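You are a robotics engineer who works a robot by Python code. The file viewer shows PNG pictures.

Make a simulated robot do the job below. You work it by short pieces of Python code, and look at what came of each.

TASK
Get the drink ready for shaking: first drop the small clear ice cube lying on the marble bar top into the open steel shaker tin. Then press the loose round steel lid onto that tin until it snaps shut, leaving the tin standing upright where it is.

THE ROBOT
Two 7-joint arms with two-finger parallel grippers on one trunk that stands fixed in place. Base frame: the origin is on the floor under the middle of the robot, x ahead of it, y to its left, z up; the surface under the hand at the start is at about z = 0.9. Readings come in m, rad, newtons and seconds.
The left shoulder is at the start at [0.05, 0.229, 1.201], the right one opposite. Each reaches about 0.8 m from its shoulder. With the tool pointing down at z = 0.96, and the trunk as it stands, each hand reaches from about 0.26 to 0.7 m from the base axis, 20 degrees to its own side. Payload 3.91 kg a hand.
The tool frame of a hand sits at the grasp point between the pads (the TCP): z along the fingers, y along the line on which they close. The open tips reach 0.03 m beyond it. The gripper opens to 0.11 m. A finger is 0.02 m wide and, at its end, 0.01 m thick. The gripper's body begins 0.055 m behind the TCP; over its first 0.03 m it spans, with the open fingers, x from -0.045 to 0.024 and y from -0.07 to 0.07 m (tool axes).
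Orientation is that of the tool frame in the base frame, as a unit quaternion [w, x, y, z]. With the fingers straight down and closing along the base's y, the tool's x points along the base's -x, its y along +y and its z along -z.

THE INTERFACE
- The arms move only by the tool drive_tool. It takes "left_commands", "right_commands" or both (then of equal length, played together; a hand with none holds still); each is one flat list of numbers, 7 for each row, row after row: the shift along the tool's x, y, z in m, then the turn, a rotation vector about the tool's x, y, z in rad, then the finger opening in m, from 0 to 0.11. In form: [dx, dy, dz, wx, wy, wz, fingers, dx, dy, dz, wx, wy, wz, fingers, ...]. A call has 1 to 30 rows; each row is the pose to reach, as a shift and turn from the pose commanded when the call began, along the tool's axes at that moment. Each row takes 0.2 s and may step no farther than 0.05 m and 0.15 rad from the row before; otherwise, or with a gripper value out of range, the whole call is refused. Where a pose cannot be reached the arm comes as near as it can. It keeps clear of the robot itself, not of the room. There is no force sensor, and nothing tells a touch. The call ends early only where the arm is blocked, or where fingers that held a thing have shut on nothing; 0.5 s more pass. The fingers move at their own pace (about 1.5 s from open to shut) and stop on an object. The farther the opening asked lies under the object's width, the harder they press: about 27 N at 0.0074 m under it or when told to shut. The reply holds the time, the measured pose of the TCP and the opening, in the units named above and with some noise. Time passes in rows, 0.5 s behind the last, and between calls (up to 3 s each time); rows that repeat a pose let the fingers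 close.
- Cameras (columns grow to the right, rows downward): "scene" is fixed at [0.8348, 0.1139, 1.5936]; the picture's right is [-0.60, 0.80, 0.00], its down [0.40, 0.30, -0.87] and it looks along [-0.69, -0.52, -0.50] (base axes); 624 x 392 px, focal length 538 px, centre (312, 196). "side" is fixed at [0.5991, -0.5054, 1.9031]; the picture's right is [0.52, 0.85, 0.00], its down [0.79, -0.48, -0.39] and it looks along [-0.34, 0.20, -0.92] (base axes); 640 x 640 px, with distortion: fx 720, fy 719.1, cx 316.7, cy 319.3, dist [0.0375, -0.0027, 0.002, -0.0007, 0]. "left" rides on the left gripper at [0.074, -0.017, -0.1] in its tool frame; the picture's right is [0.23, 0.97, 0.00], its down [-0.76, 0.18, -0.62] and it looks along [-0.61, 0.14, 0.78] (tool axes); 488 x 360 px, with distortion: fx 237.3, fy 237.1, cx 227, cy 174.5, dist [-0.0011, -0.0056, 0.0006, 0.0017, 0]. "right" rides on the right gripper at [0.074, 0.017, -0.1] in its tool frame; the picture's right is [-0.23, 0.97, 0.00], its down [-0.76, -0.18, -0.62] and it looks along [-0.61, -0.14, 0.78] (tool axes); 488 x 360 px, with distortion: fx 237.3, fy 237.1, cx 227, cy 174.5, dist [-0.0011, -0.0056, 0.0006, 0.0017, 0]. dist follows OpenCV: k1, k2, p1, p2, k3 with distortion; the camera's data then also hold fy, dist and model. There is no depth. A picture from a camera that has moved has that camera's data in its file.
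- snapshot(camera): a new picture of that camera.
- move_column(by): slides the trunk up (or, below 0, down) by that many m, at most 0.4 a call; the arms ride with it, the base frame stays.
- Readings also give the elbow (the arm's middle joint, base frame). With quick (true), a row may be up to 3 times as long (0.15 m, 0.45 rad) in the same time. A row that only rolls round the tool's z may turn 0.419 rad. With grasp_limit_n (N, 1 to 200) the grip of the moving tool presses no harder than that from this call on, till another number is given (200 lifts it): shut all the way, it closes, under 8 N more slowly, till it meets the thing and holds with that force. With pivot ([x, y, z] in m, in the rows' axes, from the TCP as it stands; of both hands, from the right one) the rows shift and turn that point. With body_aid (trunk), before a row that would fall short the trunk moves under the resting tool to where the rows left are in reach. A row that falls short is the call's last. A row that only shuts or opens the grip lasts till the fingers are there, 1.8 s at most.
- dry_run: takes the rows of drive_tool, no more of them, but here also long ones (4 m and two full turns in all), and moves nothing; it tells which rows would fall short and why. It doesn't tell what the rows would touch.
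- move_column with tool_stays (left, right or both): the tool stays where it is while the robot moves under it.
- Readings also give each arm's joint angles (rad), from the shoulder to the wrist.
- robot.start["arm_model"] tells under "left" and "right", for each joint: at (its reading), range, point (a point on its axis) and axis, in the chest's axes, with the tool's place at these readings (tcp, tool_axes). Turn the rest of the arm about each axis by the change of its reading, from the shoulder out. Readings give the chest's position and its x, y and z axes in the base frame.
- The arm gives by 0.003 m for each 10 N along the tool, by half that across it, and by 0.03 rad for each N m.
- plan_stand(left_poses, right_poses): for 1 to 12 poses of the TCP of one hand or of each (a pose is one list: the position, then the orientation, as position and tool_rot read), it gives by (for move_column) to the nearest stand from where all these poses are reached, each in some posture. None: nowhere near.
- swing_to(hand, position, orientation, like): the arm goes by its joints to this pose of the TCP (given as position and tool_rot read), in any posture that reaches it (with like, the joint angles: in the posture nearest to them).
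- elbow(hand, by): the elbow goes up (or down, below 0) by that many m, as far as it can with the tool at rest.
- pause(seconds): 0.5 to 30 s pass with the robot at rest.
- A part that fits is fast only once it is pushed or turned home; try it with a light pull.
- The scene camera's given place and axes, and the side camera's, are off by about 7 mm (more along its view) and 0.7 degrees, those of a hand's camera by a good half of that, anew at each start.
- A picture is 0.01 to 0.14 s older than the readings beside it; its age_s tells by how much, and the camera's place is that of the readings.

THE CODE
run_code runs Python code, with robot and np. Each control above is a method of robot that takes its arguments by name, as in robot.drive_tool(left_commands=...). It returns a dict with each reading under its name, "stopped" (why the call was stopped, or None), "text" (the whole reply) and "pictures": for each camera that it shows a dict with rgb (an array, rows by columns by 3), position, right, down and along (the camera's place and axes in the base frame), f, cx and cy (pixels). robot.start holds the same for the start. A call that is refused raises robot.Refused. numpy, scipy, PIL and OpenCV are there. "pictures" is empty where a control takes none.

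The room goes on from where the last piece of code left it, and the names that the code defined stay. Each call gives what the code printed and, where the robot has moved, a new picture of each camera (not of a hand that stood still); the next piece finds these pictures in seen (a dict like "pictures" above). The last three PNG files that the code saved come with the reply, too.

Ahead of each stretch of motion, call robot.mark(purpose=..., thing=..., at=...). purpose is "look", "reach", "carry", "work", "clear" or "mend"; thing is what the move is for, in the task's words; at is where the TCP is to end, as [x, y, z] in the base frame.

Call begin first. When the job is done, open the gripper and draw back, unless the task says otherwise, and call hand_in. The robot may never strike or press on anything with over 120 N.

Request:
begin()

```text
The code runs in /workdir/runs/start0.
clock: 0.0
left_position: [0.288, -0.0116, 1.31]
left_tool_rot: [0.0, -0.001, 1.0, -0.001]
left_opening: 0.1097
left_joint angles: [2.145, 0.164, -1.182, 1.609, -0.932, 1.958, -1.45]
left_elbow: [0.3046, 0.2598, 1.3754]
right_position: [0.2285, -0.3492, 1.2469]
right_tool_rot: [0.0, 0.0, 1.0, 0.0]
right_opening: 0.1099
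right_joint angles: [0.534, 2.007, 0.185, 2.176, -0.791, 1.899, -2.482]
right_elbow: [-0.001, -0.5077, 1.329]
trunk travel left (down, up): [-0.421, 0.082]
chest position: [0.0008, 0.0001, 1.2012]
chest axes: [[1.0, 0.0, 0.0], [0.0, 1.0, 0.0], [0.0, 0.0, 1.0]]
at 0 s; pictures: scene, right, left, side
```

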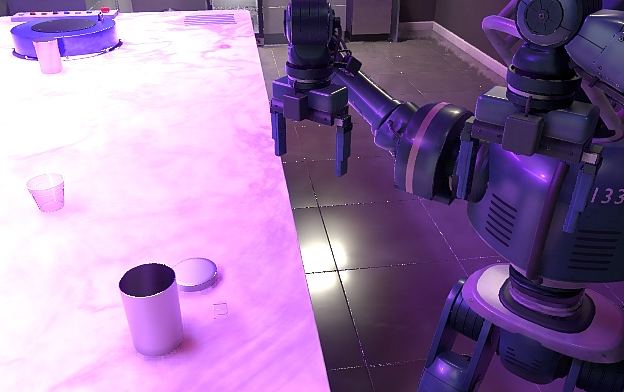

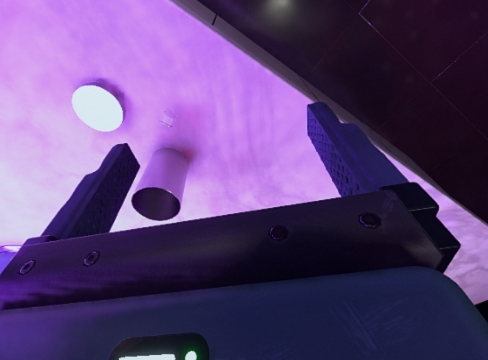

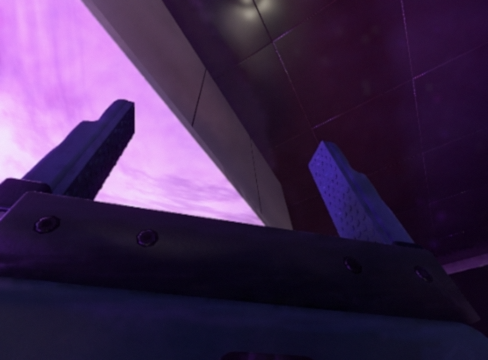

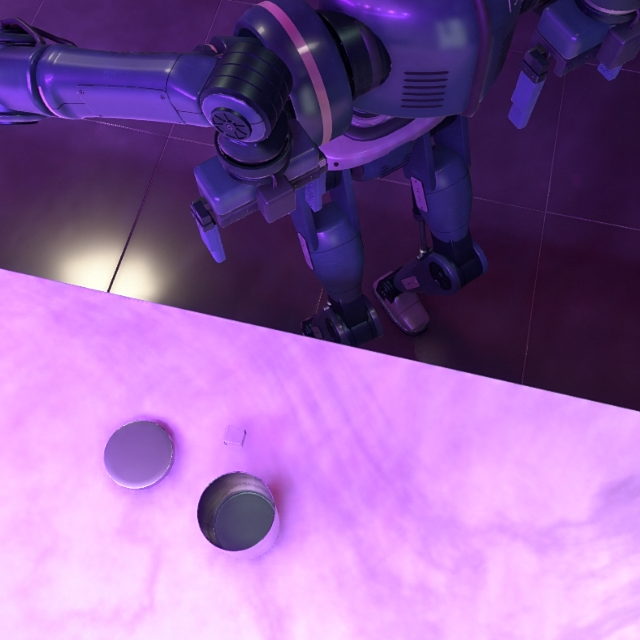

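```python
import cv2, json
from PIL import Image
from scipy.spatial.transform import Rotation as R
S=robot.start
print(S.keys())
for k,p in S['pictures'].items():
    print(k,{a:b for a,b in p.items() if a!='rgb'})
print(S['arm_model'])
def crop(p,box,s,name,interp=cv2.INTER_CUBIC):
    im=p['rgb'] if isinstance(p,dict) else p
    x0,y0,x1,y1=box
    c=cv2.resize(np.ascontiguousarray(im[y0:y1,x0:x1]).astype(np.uint8),None,fx=s,fy=s,interpolation=interp)
    Image.fromarray(c).save(name); return c
P=S['pictures']
crop(P['scene'],(100,240,250,370),7,'a.png')
crop(P['side'],(90,400,300,570),5,'b.png')
crop(P['right'],(60,65,220,230),6,'c.png')
```

```text
dict_keys(['stopped', 'text', 'clock', 'left_position', 'left_tool_rot', 'left_opening', 'left_joint angles', 'left_elbow', 'right_position', 'right_tool_rot', 'right_opening', 'right_joint angles', 'right_elbow', 'trunk travel left (down, up)', 'chest position', 'chest axes', 'pictures', 'arm_model'])
scene {'position': array([0.8348, 0.1139, 1.5936]), 'right': array([-0.5987,  0.801 ,  0.    ]), 'down': array([ 0.3999,  0.2989, -0.8664]), 'along': array([-0.694 , -0.5187, -0.4993]), 'f': 538.5, 'cx': 312.0, 'cy': 196.0, 'age_s': 0.06}
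right {'position': array([ 0.1539, -0.3296,  1.3472]), 'right': array([2.256e-01, 9.742e-01, 8.000e-04]), 'down': array([ 0.7616, -0.1769,  0.6234]), 'along': array([ 0.6074, -0.1401, -0.7819]), 'f': 237.3, 'cx': 227.0, 'cy': 174.5, 'fy': 237.1, 'dist': array([-0.0011, -0.0056,  0.0006,  0.0017,  0.    ]), 'model': 'radial', 'age_s': 0.04}
left {'position': array([ 0.2142, -0.0288,  1.411 ]), 'right': array([-0.2287,  0.9735, -0.003 ]), 'down': array([0.7609, 0.1807, 0.6231]), 'along': array([ 0.6072,  0.1402, -0.7821]), 'f': 237.3, 'cx': 227.0, 'cy': 174.5, 'fy': 237.1, 'dist': array([-0.0011, -0.0056,  0.0006,  0.0017,  0.    ]), 'model': 'radial', 'age_s': 0.038}
side {'position': array([ 0.5991, -0.5054,  1.9031]), 'right': array([0.5194, 0.8546, 0.    ]), 'down': array([ 0.7856, -0.4775, -0.3935]), 'along': array([-0.3362,  0.2044, -0.9193]), 'f': 720.0, 'cx': 316.7, 'cy': 319.3, 'fy': 719.1, 'dist': array([ 0.0375, -0.0027,  0.002 , -0.0007,  0.    ]), 'model': 'radial', 'age_s': 0.093}
{'left': {'at': [2.14588, 0.16458, -1.18159, 1.60902, -0.9327, 1.95896, -1.45002], 'range': [[-1.15192, 2.96706], [-0.40143, 2.56563], [-2.56563, 2.56563], [0.03491, 2.51327], [-2.86234, 2.86234], [-2.00713, 2.00713], [-3.00197, 3.00197]], 'point': [[0.05, 0.1646, 0.0], [0.05, 0.229, 0.0], [0.127, 0.2442, 0.0499], [0.305, 0.2615, 0.1743], [0.3109, 0.176, 0.2219], [0.2883, -0.0114, 0.2994], [0.2883, -0.0115, 0.2444]], 'axis': [[0.0, -1.0, 0.0], [-0.5439, 0.0, 0.8392], [-0.8278, -0.1639, -0.5365], [0.5554, -0.3744, -0.7426], [0.1107, 0.9183, -0.3802], [0.9928, -0.1194, 0.0007], [-0.0004, 0.0019, 1.0]], 'slides': [False, False, False, False, False, False, False], 'tcp': [0.2884, -0.0117, 0.1094], 'tool_axes': [[-1.0, -0.001, -0.0004], [-0.001, 1.0, -0.0019], [0.0004, -0.0019, -1.0]]},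 'right': {'at': [0.53355, 2.00695, 0.1857, 2.17695, -0.79116, 1.89822, -2.48186], 'range': [[-1.15192, 2.96706], [-0.40143, 2.56563], [-2.56563, 2.56563], [0.03491, 2.51327], [-2.86234, 2.86234], [-2.00713, 2.00713], [-3.00197, 3.00197]], 'point': [[0.05, -0.1646, 0.0], [0.05, -0.229, 0.0], [0.03, -0.3133, 0.0338], [-0.0014, -0.5084, 0.1256], [0.0756, -0.4667, 0.1699], [0.2281, -0.3483, 0.2355], [0.2282, -0.3483, 0.1805]], 'axis': [[0.0, -1.0, 0.0], [-0.861, 0.0, -0.5085], [-0.2148, -0.9064, 0.3638], [-0.612, 0.4152, 0.6731], [0.7479, 0.5805, 0.3219], [-0.6131, 0.79, -0.0002], [0.0004, 0.0, -1.0]], 'slides': [False, False, False, False, False, False, False], 'tcp': [0.2282, -0.3483, 0.0455], 'tool_axes': [[-1.0, -0.0002, -0.0004], [-0.0002, 1.0, 0.0], [0.0004, 0.0, -1.0]]}}
at 0 s; pictures: a.png, b.png, c.png
```

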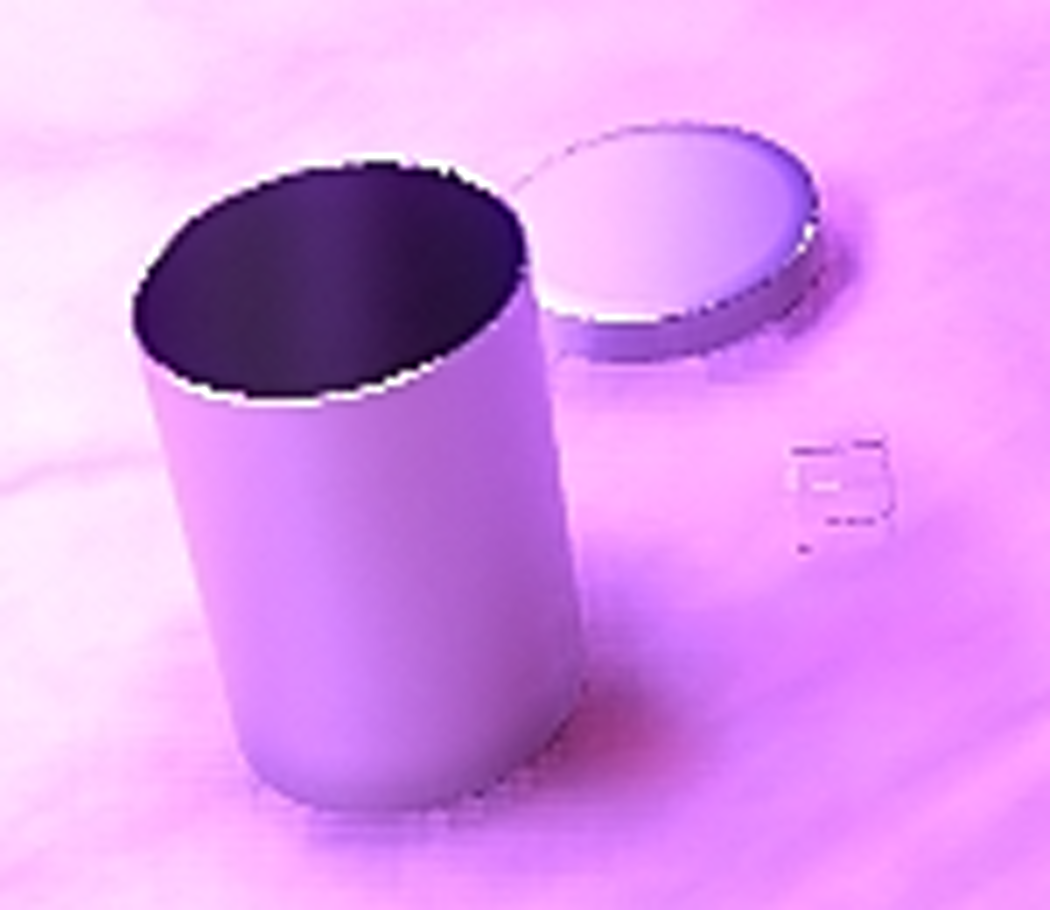

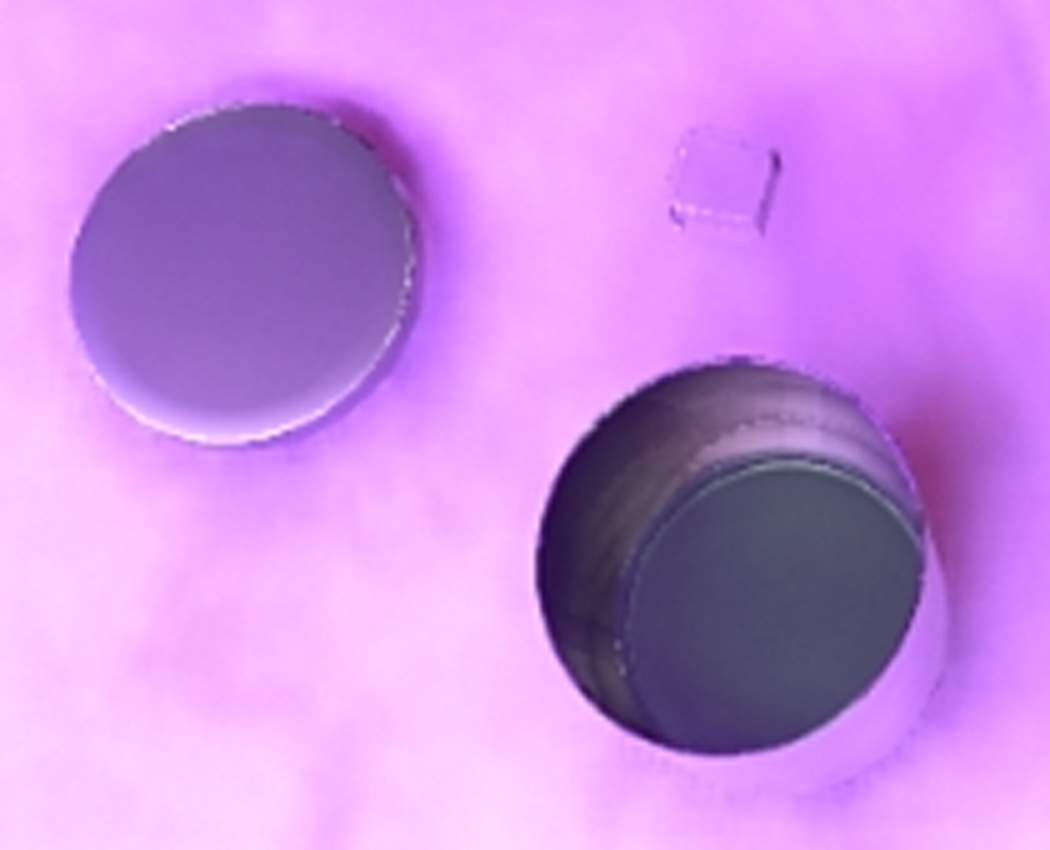

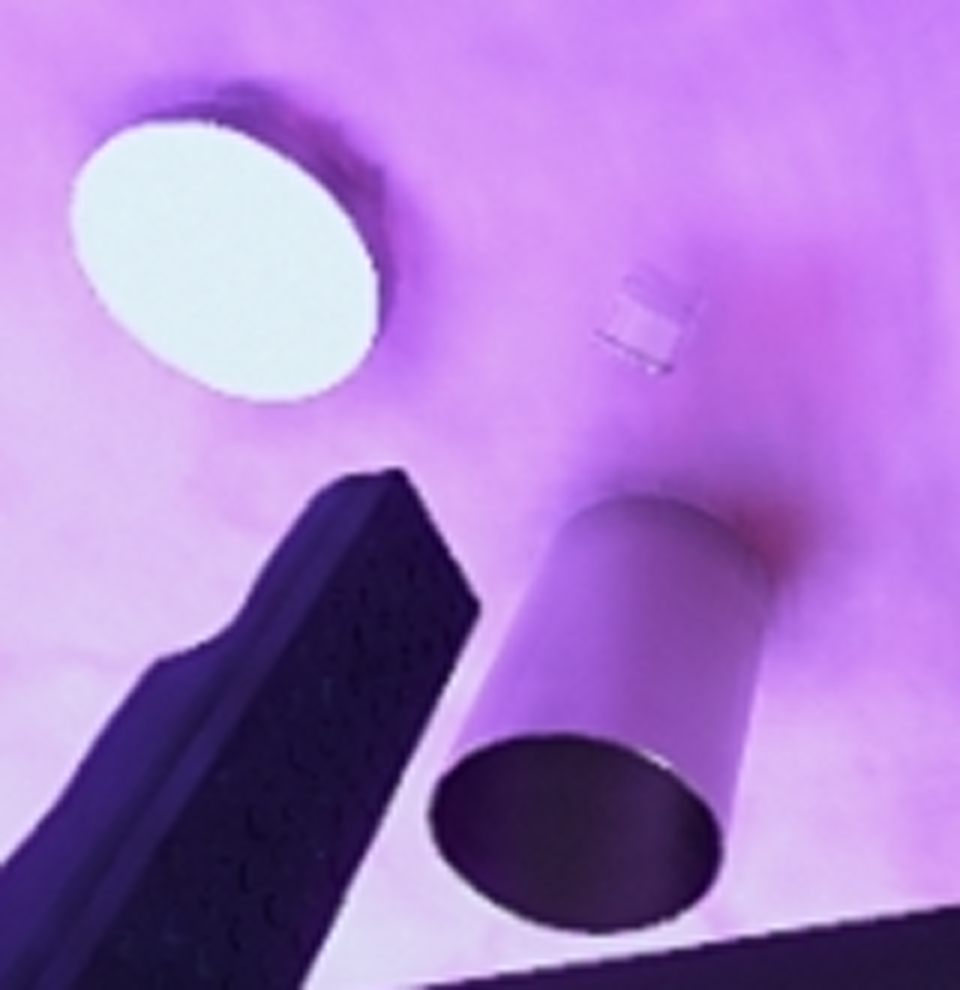

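```python
from scipy.optimize import least_squares
def KD(p):
    return np.array([[p['f'],0,p['cx']],[0,p.get('fy',p['f']),p['cy']],[0,0,1.]]), np.array(p.get('dist',np.zeros(5)),float)
def Rc(p):
    M=np.array([p['right'],p['down'],p['along']],float)
    u,_,v=np.linalg.svd(M); return u@v
def ray(p,uv):
    K,D=KD(p); n=cv2.undistortPoints(np.array(uv,float).reshape(-1,1,2),K,D).reshape(-1,2)
    d=np.c_[n,np.ones(len(n))]@Rc(p); return d/np.linalg.norm(d,axis=1)[:,None]
def proj(p,X):
    K,D=KD(p); Xc=(np.array(X,float).reshape(-1,3)-p['position'])@Rc(p).T
    return cv2.projectPoints(Xc,np.zeros(3),np.zeros(3),K,D)[0].reshape(-1,2)
def onz(p,uv,z):
    d=ray(p,uv); o=np.array(p['position']); return o+d*((z-o[2])/d[:,2])[:,None]
def tri(obs):
    A=np.zeros((3,3));b=np.zeros(3)
    for p,uv in obs:
        d=ray(p,uv)[0]; M=np.eye(3)-np.outer(d,d); A+=M; b+=M@p['position']
    X=np.linalg.solve(A,b); return X,[np.round(proj(p,X)[0]-np.array(uv).ravel(),1) for p,uv in obs]
def un(pts,box,s): return (np.array(pts,float)+.5)/s-.5+np.array(box[:2])
A=lambda p:un(p,(100,240),7); B=lambda p:un(p,(90,400),5); C=lambda p:un(p,(60,65),6)
np.set_printoptions(precision=4,suppress=True)
print('cube top',tri([(P['scene'],A([840,465])),(P['side'],B([722,175])),(P['right'],C([642,335]))]))
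rim={'scene':A([(132,310),(160,245),(240,188),(370,159),(470,180),(528,245),(500,312),(420,377),(290,404),(190,382)]),
'side':B([(535,570),(560,470),(640,385),(740,355),(850,395),(910,480),(925,560),(890,670),(810,738),(720,757),(620,725),(560,660)]),
'right':C([(428,815),(460,760),(560,731),(660,757),(715,815),(722,860),(690,910),(600,934),(500,908),(445,860)])}
lid={'scene':A([(520,185),(570,148),(670,122),(760,138),(820,205),(790,265),(720,305),(620,322),(550,312)]),
'side':B([(70,280),(100,190),(170,125),(260,100),(350,130),(405,200),(412,270),(385,350),(320,415),(220,445),(130,415),(88,360)]),
'right':C([(70,210),(100,145),(180,120),(270,148),(350,220),(379,300),(355,370),(280,402),(190,378),(110,305)])}
def fitcirc(obs,x0):
    def f(x):
        r=[]
        for p,uv in obs:
            X=onz(p,uv,x[2]); r+=list(np.linalg.norm(X[:,:2]-x[:2],axis=1)-x[3])
        return np.array(r)
    s=least_squares(f,x0); return s.x,np.std(s.fun)
def fitz(p,uv,z):
    X=onz(p,uv,z)[:,:2]
    s=least_squares(lambda x:np.linalg.norm(X-x[:2],axis=1)-x[2],[*X.mean(0),.04]); return s.x,np.std(s.fun)
for n,o,z in (('rim',rim,1.03),('lid',lid,.92)):
    x,e=fitcirc([(P[k],v) for k,v in o.items()],[.45,-.5,z,.04]); print(n,x,e)
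    for k,v in o.items(): print('  ',k,fitz(P[k],v,x[2]))
base={'scene':A([(245,765),(290,800),(370,812),(470,795),(540,755),(583,690)]),'right':C([(562,530),(600,503),(650,496),(710,513),(760,555),(774,590)]),'side':B([(945,660),(905,740),(850,782),(780,798),(700,785)])}
x,e=fitcirc([(P[k],v) for k,v in base.items()],[.45,-.5,.9,.04]); print('base',x,e)
```

```text
cube top (array([ 0.3275, -0.4809,  0.9222]), [array([-1. , -1.3]), array([-4.2,  1. ]), array([ 4.4, -0.6])])
rim [ 0.4385 -0.5242  1.034   0.0455] 0.004077613707388613
   scene (array([ 0.4379, -0.5211,  0.0451]), np.float64(0.0008455322278745112))
   side (array([ 0.4405, -0.5201,  0.0456]), np.float64(0.00042752334279388715))
   right (array([ 0.4368, -0.5318,  0.0452]), np.float64(0.0004917332041450589))
lid [ 0.2803 -0.6042  0.9153  0.047 ] 0.004055070311218414
   scene (array([ 0.2805, -0.6015,  0.0468]), np.float64(0.0005586847386637239))
   side (array([ 0.2816, -0.6001,  0.0471]), np.float64(0.0003861159772117918))
   right (array([ 0.2779, -0.6122,  0.0466]), np.float64(0.0007966111217191647))
base [ 0.4383 -0.5249  0.9041  0.0449] 0.0034072090003928073
at 0 s; pictures: none, as the robot has not moved
```

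```python
def q2R(q): return R.from_quat([q[1],q[2],q[3],q[0]])
def R2q(r):
    q=r.as_quat(); return [float(q[3]),float(q[0]),float(q[1]),float(q[2])]
r=robot.snapshot(camera='right'); print(r.keys()); print(r['text'])
def avg(cam,n=8):
    rs=[robot.snapshot(camera=cam) for i in range(n)]
    ps=[r['pictures'][cam] for r in rs]
    p=dict(ps[0])
    for k in ('position','right','down','along'): p[k]=np.mean([q[k] for q in ps],0)
    p['sd']=(np.std([q['position'] for q in ps],0),np.std([q['along'] for q in ps],0))
    p['rgbf']=np.mean([q['rgb'].astype(np.float32) for q in ps],0)
    p['rgb']=np.round(p['rgbf']).astype(np.uint8)
    if 'right_position' in rs[0]:
        p['tcp']=np.mean([r['right_position'] for r in rs],0)
        p['rot']=R.concatenate([q2R(r['right_tool_rot']) for r in rs]).mean()
        p['open']=np.mean([r['right_opening'] for r in rs])
    return p
V0={c:avg(c) for c in ('scene','side','right')}
for c,p in V0.items(): print(c,{a:b for a,b in p.items() if a[:3]!='rgb'})
def stretch(p,box,s,name=None):
    x0,y0,x1,y1=box; c=p['rgbf'][y0:y1,x0:x1]
    c=cv2.resize(c,None,fx=s,fy=s,interpolation=cv2.INTER_CUBIC)
    lo=np.percentile(c,.3,axis=(0,1));hi=np.percentile(c,99.9,axis=(0,1))
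    c=np.clip((c-lo)/(hi-lo+1e-3)*255,0,255).astype(np.uint8)
    if name: Image.fromarray(c).save(name)
    return c
Image.fromarray(np.hstack([stretch(V0['scene'],(202,292,238,328),14),stretch(V0['side'],(217,418,253,454),14),stretch(V0['right'],(150,100,186,136),14)])).save('a.png')
crop(V0['scene'],(255,20,375,190),6,'b.png')
crop(V0['side'],(175,130,345,280),6,'c.png')
```

```text
dict_keys(['stopped', 'text', 'taken', 'pictures'])
taken
scene {'position': array([0.8348, 0.1139, 1.5936]), 'right': array([-0.5987,  0.801 ,  0.    ]), 'down': array([ 0.3999,  0.2989, -0.8664]), 'along': array([-0.694 , -0.5187, -0.4993]), 'f': 538.5, 'cx': 312.0, 'cy': 196.0, 'age_s': 0.06, 'sd': (array([0., 0., 0.]), array([0., 0., 0.]))}
side {'position': array([ 0.5991, -0.5054,  1.9031]), 'right': array([0.5194, 0.8546, 0.    ]), 'down': array([ 0.7856, -0.4775, -0.3935]), 'along': array([-0.3362,  0.2044, -0.9193]), 'f': 720.0, 'cx': 316.7, 'cy': 319.3, 'fy': 719.1, 'dist': array([ 0.0375, -0.0027,  0.002 , -0.0007,  0.    ]), 'model': 'radial', 'age_s': 0.093, 'sd': (array([0., 0., 0.]), array([0., 0., 0.]))}
right {'position': array([ 0.1539, -0.3296,  1.3472]), 'right': array([0.2256, 0.9742, 0.0008]), 'down': array([ 0.7616, -0.1769,  0.6234]), 'along': array([ 0.6074, -0.1401, -0.7819]), 'f': 237.3, 'cx': 227.0, 'cy': 174.5, 'fy': 237.1, 'dist': array([-0.0011, -0.0056,  0.0006,  0.0017,  0.    ]), 'model': 'radial', 'age_s': 0.04, 'sd': (array([0., 0., 0.]), array([0., 0., 0.]))}
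at 0 s; pictures: a.png, b.png, c.png
```

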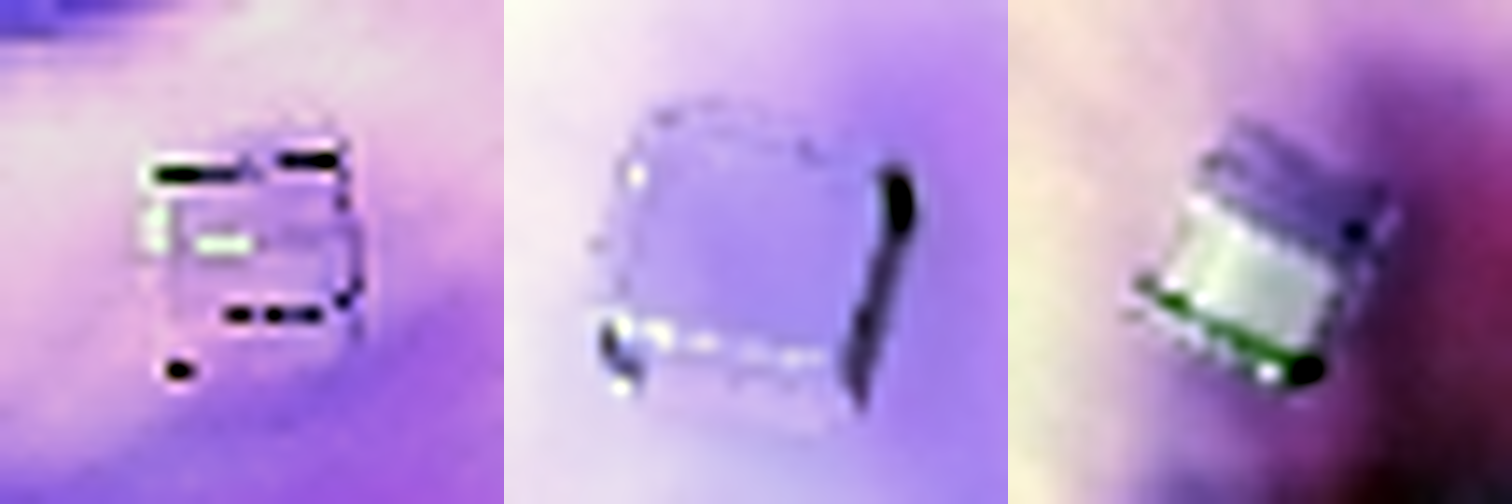

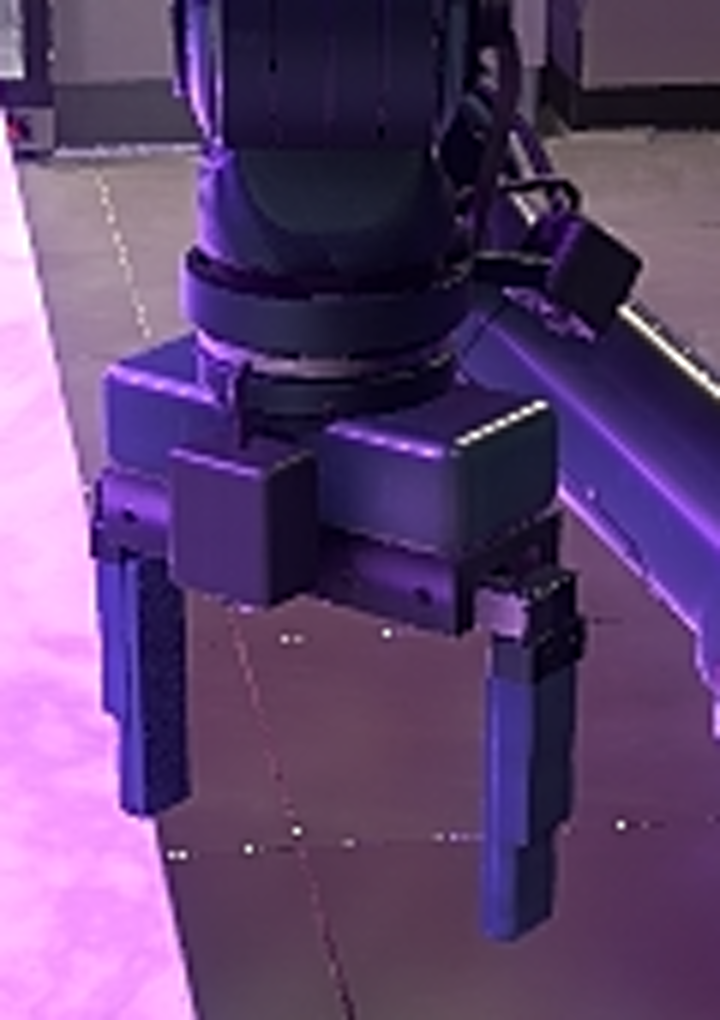

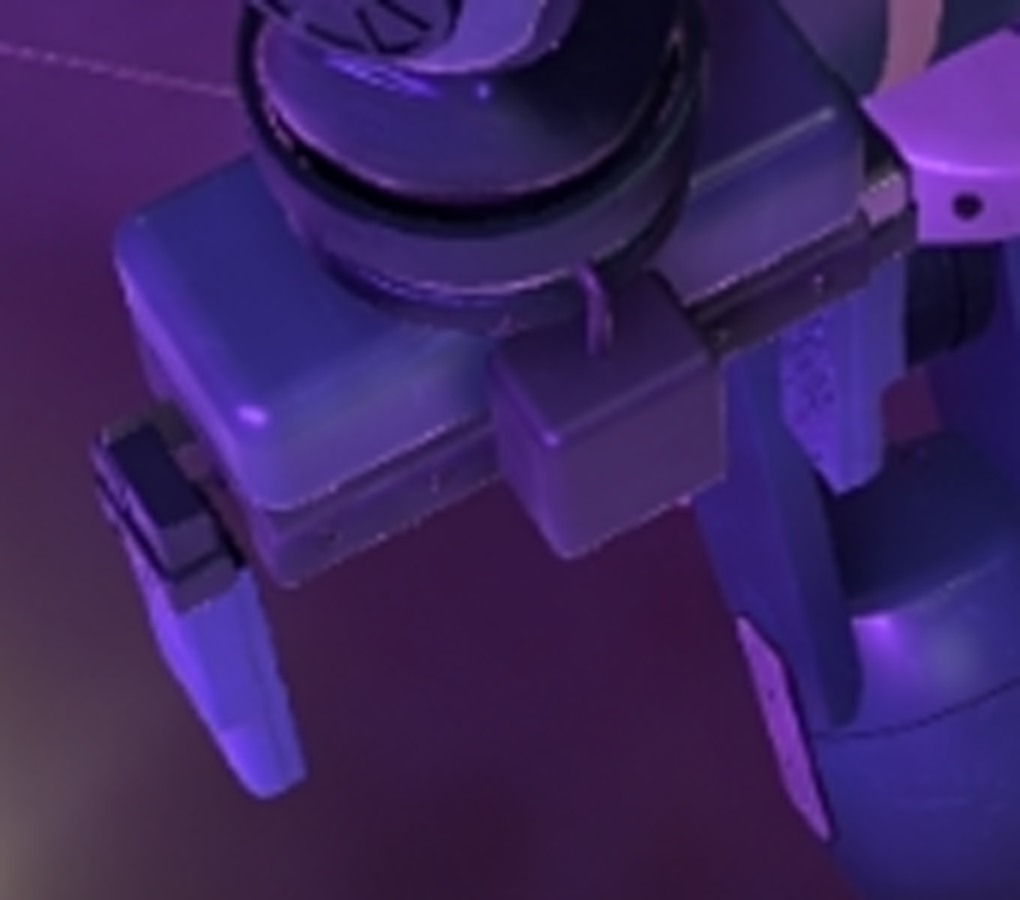

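```python
for c,box,off,pts in (('side',(217,418),504,[(655,100),(890,160),(845,365),(605,322)]),('right',(150,100),1008,[(1192,192),(1352,255),(1315,385),(1138,290)]),('scene',(202,292),0,[(150,175),(340,157),(358,305),(170,322)])):
    X=onz(P[c],un(np.array(pts)-[off,0],box,14),.923)
    e=np.roll(X,-1,0)-X
    print(c,X.mean(0),np.linalg.norm(e,axis=1),np.degrees(np.arctan2(e[:,1],e[:,0]))%90)
def tips(pos,rot,op):
    L=[]
    for s in (-1,1):
        for x,y in ((-.01,0),(.01,0),(.01,.01),(-.01,.01)):
            L.append([x,s*(op/2+y),.03])
    return np.array(pos)+rot.apply(L)
def over(p,box,s,polys,name=None,closed=True):
    x0,y0,x1,y1=box
    c=cv2.resize(np.ascontiguousarray(p['rgb'][y0:y1,x0:x1]).astype(np.uint8),None,fx=s,fy=s,interpolation=cv2.INTER_CUBIC)
    for X in polys:
        uv=(proj(p,X)-[x0,y0]+.5)*s-.5
        cv2.polylines(c,[np.round(uv*16).astype(np.int32)],closed,(0,255,0),1,cv2.LINE_AA,4)
    if name: Image.fromarray(c).save(name)
    return c
T=tips(S['right_position'],q2R(S['right_tool_rot']),.11)
over(P['scene'],(255,100,375,190),8,[T[:4],T[4:]],'a.png')
over(P['side'],(175,170,345,280),6,[T[:4],T[4:]],'b.png')
over(P['right'],(80,80,380,210),4,[T[:4],T[4:]],'c.png')
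print(S['right_tool_rot'],S['right_position'])
print(robot.plan_stand(right_poses=[[.328,-.479,.936]+R2q(R.from_euler('z',-45,degrees=True)*q2R([0,0,1,0])),[.28,-.602,.936]+R2q(R.from_euler('z',-45,degrees=True)*q2R([0,0,1,0])),[.439,-.522,1.1]+R2q(R.from_euler('z',-45,degrees=True)*q2R([0,0,1,0])),[.439,-.522,1.0]+R2q(R.from_euler('z',-45,degrees=True)*q2R([0,0,1,0]))])['text'])
```

```text
side [ 0.3293 -0.4752  0.923 ] [0.0243 0.0208 0.0242 0.0226] [44.1471 48.8485 48.3893 49.0993]
right [ 0.3249 -0.4884  0.923 ] [0.0224 0.0212 0.0267 0.0174] [52.6823 54.9966 43.9654 42.4151]
scene [ 0.3344 -0.471   0.923 ] [0.0249 0.0292 0.024  0.029 ] [44.9697 49.1978 44.3979 50.9236]
[0.0, 0.0, 1.0, 0.0] [0.2285, -0.3492, 1.2469]
by: 0.0
at 0 s; pictures: scene, side, a.png, b.png, c.png
```

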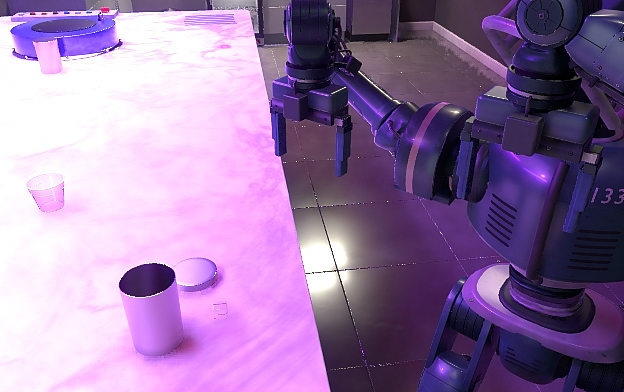

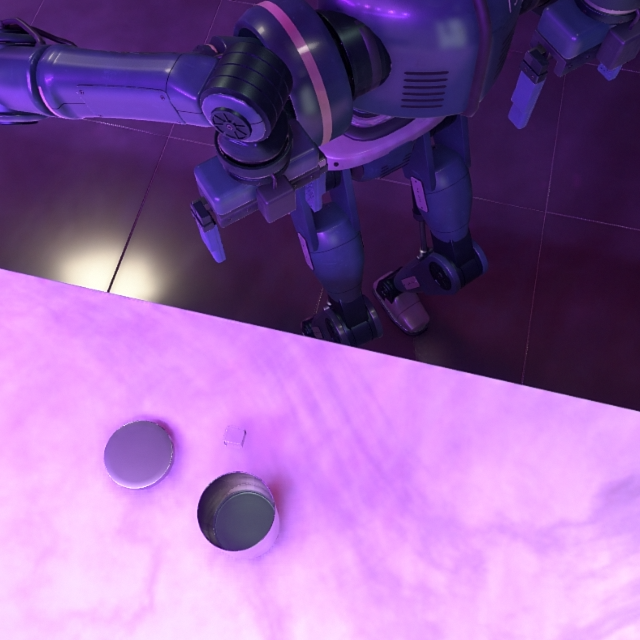

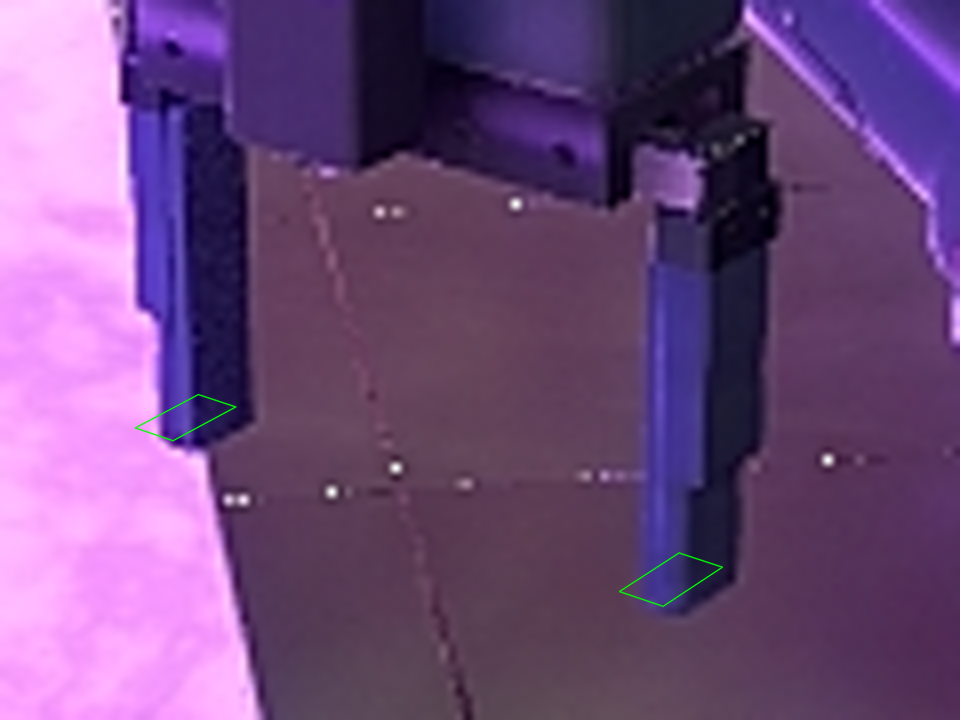

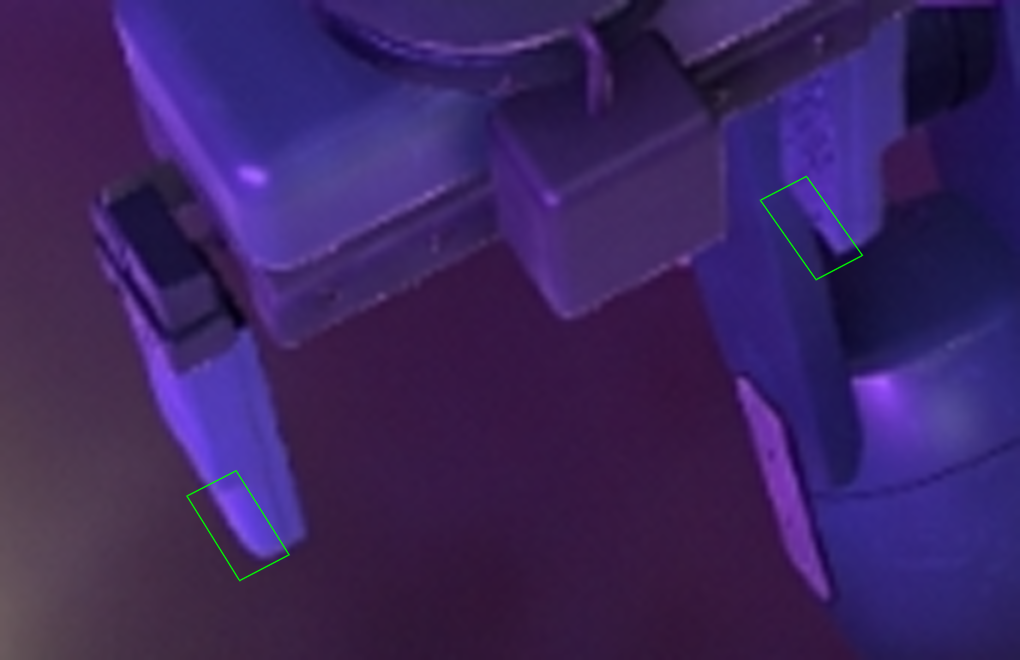

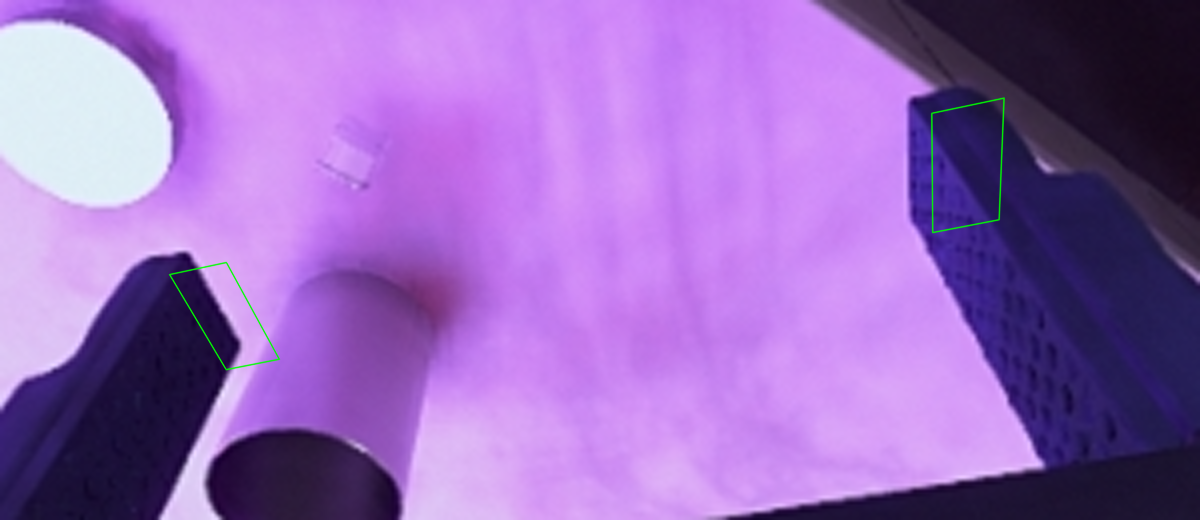

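```python
R0=q2R([0,0,1,0])
HC_t=np.array([.074,.017,-.1]); HC_R=Rc(P['right'])@R0.as_matrix()   # rows: camera axes in tool frame
print(HC_R)
def handcam(pos,rot,d):
    p=dict(P['right']); M=HC_R@R.from_rotvec(d[3:]).as_matrix().T@rot.as_matrix().T
    p['position']=np.array(pos)+rot.apply(HC_t+d[:3]); p['right'],p['down'],p['along']=M; return p
def fixcam(c,d):
    p=dict(P[c]); M=Rc(P[c])@R.from_rotvec(d[3:]).as_matrix().T
    p['position']=P[c]['position']+d[:3]; p['right'],p['down'],p['along']=M; return p
POSE={0:(np.array([.2282,-.3480,1.2469]),R0)}
# observations: (camera,view,kind,data,uv,sigma)
OBS=[]
for c in rim: OBS.append((c,0,'circ','rim',rim[c],.7)); OBS.append((c,0,'circ','lid',lid[c],.7)); OBS.append((c,0,'circ','base',base[c],1.2))
OBS.append(('right',0,'tool',np.array([[.01,-.055,.03],[-.01,-.055,.03],[.01,.055,.03],[-.01,.055,.03]]),un([(188,251),(241,346),(909,100),(910,218)],(80,80),4),.7))
OBS.append(('scene',0,'tool',np.array([[-.01,-.055,.03],[.01,-.055,.03],[-.01,.055,.03]]),un([(195,452),(256,420),(641,604)],(255,100),8),.7))
OBS.append(('side',0,'tool',np.array([[-.01,-.055,.03],[-.01,.055,.03],[.01,.055,.03]]),un([(307,535),(836,257),(782,180)],(175,170),6),.7))
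cubeuv={'side':un(np.array([(655,100),(890,160),(845,365),(605,322)])-[504,0],(217,418),14).mean(0),'right':un(np.array([(1192,192),(1352,255),(1315,385),(1138,290)])-[1008,0],(150,100),14).mean(0)}
for c in cubeuv: OBS.append((c,0,'pt','cube',cubeuv[c][None],1.))
PAR={'hc':(np.zeros(6),[.003]*3+[.006]*3),'scene':(np.zeros(6),[.007]*3+[.01]*3),'side':(np.zeros(6),[.007]*3+[.01]*3),
'rim':(np.array([.439,-.522,1.034,.0455]),[.1]*4),'lid':(np.array([.28,-.602,.915,.047]),[.1]*4),'tz':(np.array([.902]),[.01]),'cube':(np.array([.328,-.478,.923]),[.1]*3)}
def getcam(c,v,x):
    if c!='right': return fixcam(c,x[c])
    return handcam(*getpose(v,x),x['hc'])
def getpose(v,x):
    d=x['v%s'%v]; return POSE[v][0]+d[:3],R.from_rotvec(d[3:])*POSE[v][1]
def circres(p,uv,c,rot=None):
    # pixel distance from the projected circle
    n=np.array([0,0,1.]) if rot is None else rot.apply([0,0,1.])
    d=ray(p,uv); o=p['position']; X=o+d*(((c[:3]-o)@n)/(d@n))[:,None]
    e=X-c[:3]; e/=np.linalg.norm(e,axis=1)[:,None]
    Q=c[:3]+c[3]*e; a=proj(p,Q); t=proj(p,Q+1e-4*np.cross(n,e))-a; t/=np.linalg.norm(t,axis=1)[:,None]
    w=uv-a; return w[:,0]*t[:,1]-w[:,1]*t[:,0]
def BA(verbose=True):
    par=dict(PAR)
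    for v in POSE: par['v%s'%v]=(np.zeros(6),[.0007]*3+[.002]*3)
    keys=list(par); x0=np.concatenate([par[k][0] for k in keys]); sg=np.concatenate([par[k][1] for k in keys])
    idx=np.cumsum([0]+[len(par[k][0]) for k in keys])
    unp=lambda z:{k:z[idx[i]:idx[i+1]] for i,k in enumerate(keys)}
    def res(x):
        out=[]
        for c,v,kind,dat,uv,s in OBS:
            p=getcam(c,v,x)
            if kind=='circ':
                cc=x[dat] if dat in x else np.r_[x['rim'][:2],x['tz'],x['rim'][3]]
                r=circres(p,uv,cc)
            elif kind=='tool':
                pos,rot=getpose(v,x); r=(proj(p,pos+rot.apply(dat))-uv).ravel()
            elif kind=='pt': r=(proj(p,x[dat][:3])-uv).ravel()
            else: r=dat(p,v,x,uv)
            out.append(r/s)
        return out
    s=least_squares(lambda z:np.concatenate(res(unp(x0+z*1e-3))+[z*1e-3/sg]),np.zeros(len(x0)),diff_step=None,jac='2-point')
    x=unp(x0+s.x*1e-3); sd=unp(np.sqrt(np.diag(np.linalg.inv(s.jac.T@s.jac)))*1e-3)
    if verbose:
        for k in keys: print(k,x[k],'+-',sd[k] if k[0]!='v' else '')
        print([(o[0],o[1],o[3] if isinstance(o[3],str) else o[2],round(float(np.sqrt(np.mean(r**2))*o[5]),2)) for o,r in zip(OBS,res(x))])
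    return x
X=BA()
```

```text
[[-0.2256  0.9742 -0.0008]
 [-0.7616 -0.1769 -0.6234]
 [-0.6075 -0.1401  0.7819]]
hc [-0.0031  0.0057  0.0016 -0.0021 -0.003  -0.0055] +- [0.0007 0.0007 0.0006 0.0036 0.0044 0.0032]
scene [0.0026 0.0006 0.003  0.0006 0.0013 0.0034] +- [0.0044 0.0039 0.0039 0.0042 0.0042 0.0049]
side [-0.0045  0.0015 -0.0033 -0.0061 -0.0042  0.0001] +- [0.0034 0.0038 0.0035 0.0044 0.0039 0.0041]
rim [ 0.4404 -0.5238  1.035   0.0452] +- [0.0015 0.0016 0.0021 0.0003]
lid [ 0.2831 -0.6042  0.9167  0.0467] +- [0.0016 0.0021 0.003  0.0003]
tz [0.9068] +- [0.0031]
cube [ 0.33   -0.4804  0.9234] +- [0.0018 0.0019 0.0042]
v0 [ 0.     -0.     -0.     -0.0001 -0.0001 -0.0001] +- 
[('scene', 0, 'rim', 0.38), ('scene', 0, 'lid', 0.21), ('scene', 0, 'base', 0.43), ('side', 0, 'rim', 0.4), ('side', 0, 'lid', 0.28), ('side', 0, 'base', 0.44), ('right', 0, 'rim', 0.28), ('right', 0, 'lid', 0.42), ('right', 0, 'base', 0.55), ('right', 0, 'tool', 0.53), ('scene', 0, 'tool', 0.13), ('side', 0, 'tool', 0.21), ('side', 0, 'cube', 0.34), ('right', 0, 'cube', 0.46)]
at 0 s; pictures: none, as the robot has not moved
```

```python
AM=S['arm_model']['right']
def FK(r):
    q=np.array(r['right_joint angles']); t=np.array(AM['tcp']); M=np.array(AM['tool_axes']).T
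    for i in range(6,-1,-1):
        a=np.array(AM['axis'][i]); a/=np.linalg.norm(a); Q=R.from_rotvec(a*(q[i]-AM['at'][i])); o=np.array(AM['point'][i])
        t=o+Q.apply(t-o); M=Q.as_matrix()@M
    return t+np.array([0,0,r['chest position'][2]]),R.from_matrix(M)
CMD={'p':np.array([.2282,-.3483,1.2467]),'r':R0,'g':.11}
def yawR(d): return R.from_euler('z',d,degrees=True)*R0
def rows(poses):
    out=[]
    for p,r,g in poses:
        out+=list(CMD['r'].inv().apply(np.array(p)-CMD['p']))+list((CMD['r'].inv()*r).as_rotvec())+[g]
    return [float(v) for v in out]
def path(pts,n,rot=None,g=None,rspan=(0,1),gspan=(0,1),rnd=3):
    Q=np.array([CMD['p']]+[np.array(p,float) for p in pts])
    for _ in range(rnd if len(Q)>2 else 0):
        N=[Q[0]]
        for a,b in zip(Q[:-1],Q[1:]): N+=[.75*a+.25*b,.25*a+.75*b]
        Q=np.array(N+[Q[-1]])
    L=np.r_[0,np.cumsum(np.linalg.norm(np.diff(Q,axis=0),axis=1))]
    rot=CMD['r'] if rot is None else rot; g=CMD['g'] if g is None else g
    w=(CMD['r'].inv()*rot).as_rotvec(); ss=lambda t:(lambda u:u*u*(3-2*u))(np.clip(t,0,1))
    out=[]
    for i in range(1,n+1):
        t=i/n; s=ss(t)*L[-1]
        out.append((np.array([np.interp(s,L,Q[:,k]) for k in range(3)]),CMD['r']*R.from_rotvec(w*ss((t-rspan[0])/(rspan[1]-rspan[0]))),CMD['g']+(g-CMD['g'])*float(np.clip((t-gspan[0])/(gspan[1]-gspan[0]),0,1))))
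    return out
def go(poses,**k):
    global last
    last=r=robot.drive_tool(right_commands=rows(poses),**k)
    CMD['p'],CMD['r'],CMD['g']=np.array(poses[-1][0]),poses[-1][1],poses[-1][2]
    f=FK(r)
    print('stopped',r['stopped'],'t',r['clock'],'\n cmd',CMD['p'],'read',r['right_position'],'fk',f[0],'open',r['right_opening'],'\n roterr',(q2R(r['right_tool_rot'])*CMD['r'].inv()).as_rotvec(),(f[1]*CMD['r'].inv()).as_rotvec(),'q',r['right_joint angles'],'chest',r['chest position'],'elbow',r['right_elbow'])
    if r['stopped']: print(r['text'])
    return r
pl=path([(.330,-.480,1.13),(.330,-.480,1.0)],12,yawR(-43),.055,rspan=(0,.85),gspan=(0,.7))
for p in pl: print(p[0],p[2])
print(robot.dry_run(right_commands=rows(pl+[((.33,-.48,.937),yawR(-43),.05),((.33,-.48,1.09),yawR(-43),.05),((.44,-.524,1.09),yawR(-43),.05),((.44,-.524,1.01),yawR(-43),.05),((.44,-.524,1.09),yawR(-43),.05),((.283,-.604,1.09),yawR(-43),.05),((.283,-.604,.937),yawR(-43),.05)]))['text'])
```

```text
[ 0.2314 -0.3524  1.2431] 0.10345238095238095
[ 0.2401 -0.3637  1.233 ] 0.09690476190476191
[ 0.2534 -0.3809  1.2179] 0.09035714285714286
[ 0.2699 -0.4023  1.1988] 0.0838095238095238
[ 0.2886 -0.4264  1.1769] 0.07726190476190475
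[ 0.3067 -0.4498  1.1502] 0.07071428571428572
[ 0.3212 -0.4686  1.1184] 0.06416666666666665
[ 0.329  -0.4787  1.0832] 0.05761904761904762
[ 0.33   -0.48    1.0502] 0.055
[ 0.33   -0.48    1.0238] 0.055
[ 0.33   -0.48    1.0063] 0.055
[ 0.33 -0.48  1.  ] 0.055
every row is in reach
at 0 s; pictures: scene, side
```

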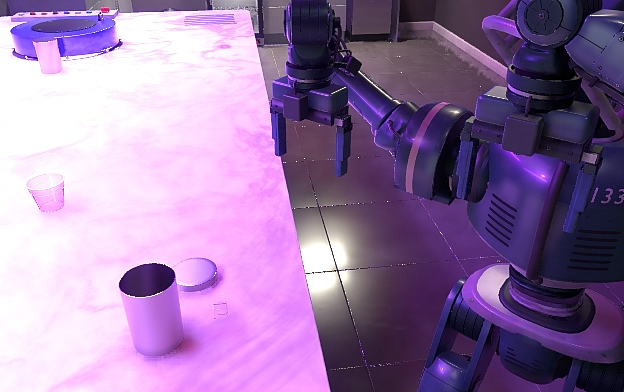

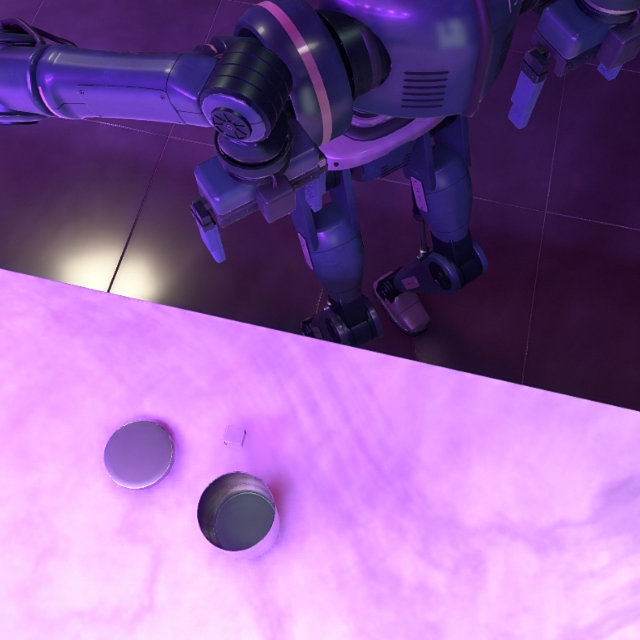

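```python
robot.mark(purpose='reach',thing='small clear ice cube',at=[.330,-.480,1.0])
r1=go(pl)
print(r1['pictures'].keys())
V={1:r1}
for k,p in r1['pictures'].items(): print(k,{a:b for a,b in p.items() if a!='rgb'})
```

```text
stopped None t 2.9 
 cmd [ 0.33 -0.48  1.  ] read [0.3312, -0.4807, 0.9992] fk [ 0.3305 -0.4809  0.9991] open 0.0544 
 roterr [ 0.0011 -0.0026  0.0014] [ 0.0007 -0.001   0.0012] q [0.342, 1.81, -0.562, 1.943, -1.431, 1.295, -2.145] chest [-0.0004, -0.001, 1.2027] elbow [0.0448, -0.5335, 1.2671]
dict_keys([])
at 3 s; pictures: scene, right, side
```

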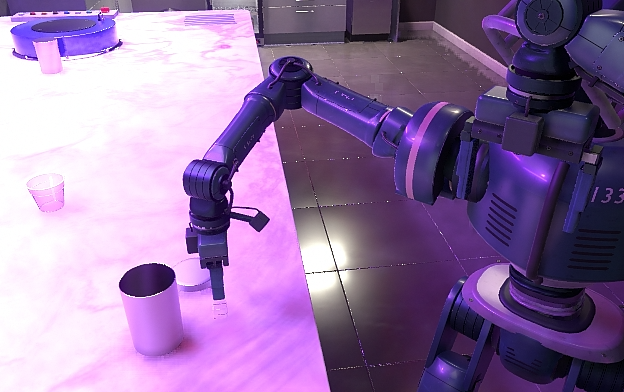

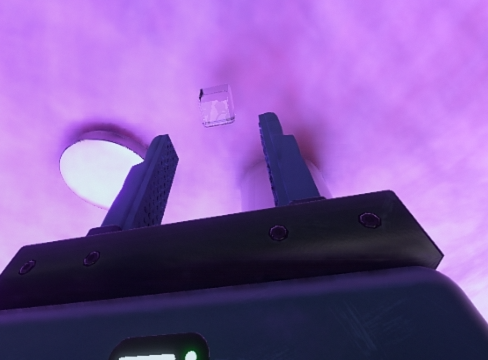

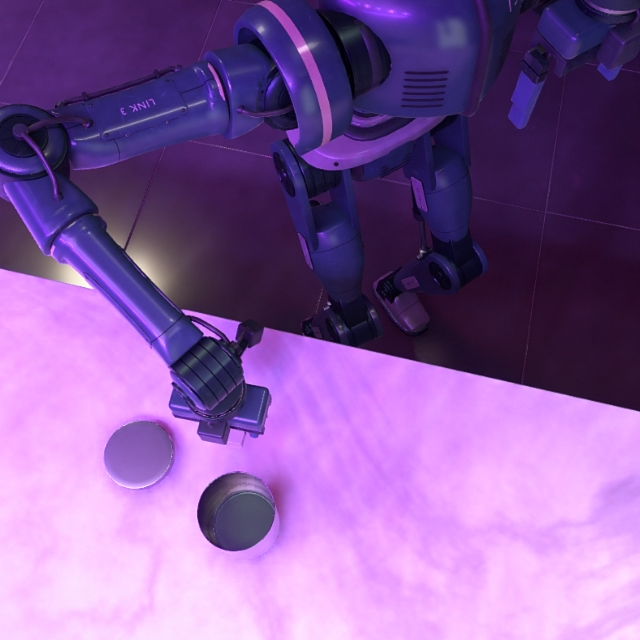

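```python
V={0:P,1:dict(seen)}
def campose(p):
    rot=R.from_matrix(Rc(p).T@HC_R); return p['position']-rot.apply(HC_t),rot
cp=campose(seen['right']); print(cp[0],(cp[1]*CMD['r'].inv()).as_rotvec())
crop(seen['right'],(150,70,300,175),8,'a.png')
crop(seen['right'],(50,115,170,220),9,'b.png')
crop(seen['scene'],(170,240,250,330),11,'c.png');
```

```text
[ 0.3311 -0.4798  0.999 ] [ 0.0005  0.0003 -0.0007]
at 3 s; pictures: a.png, b.png, c.png
```

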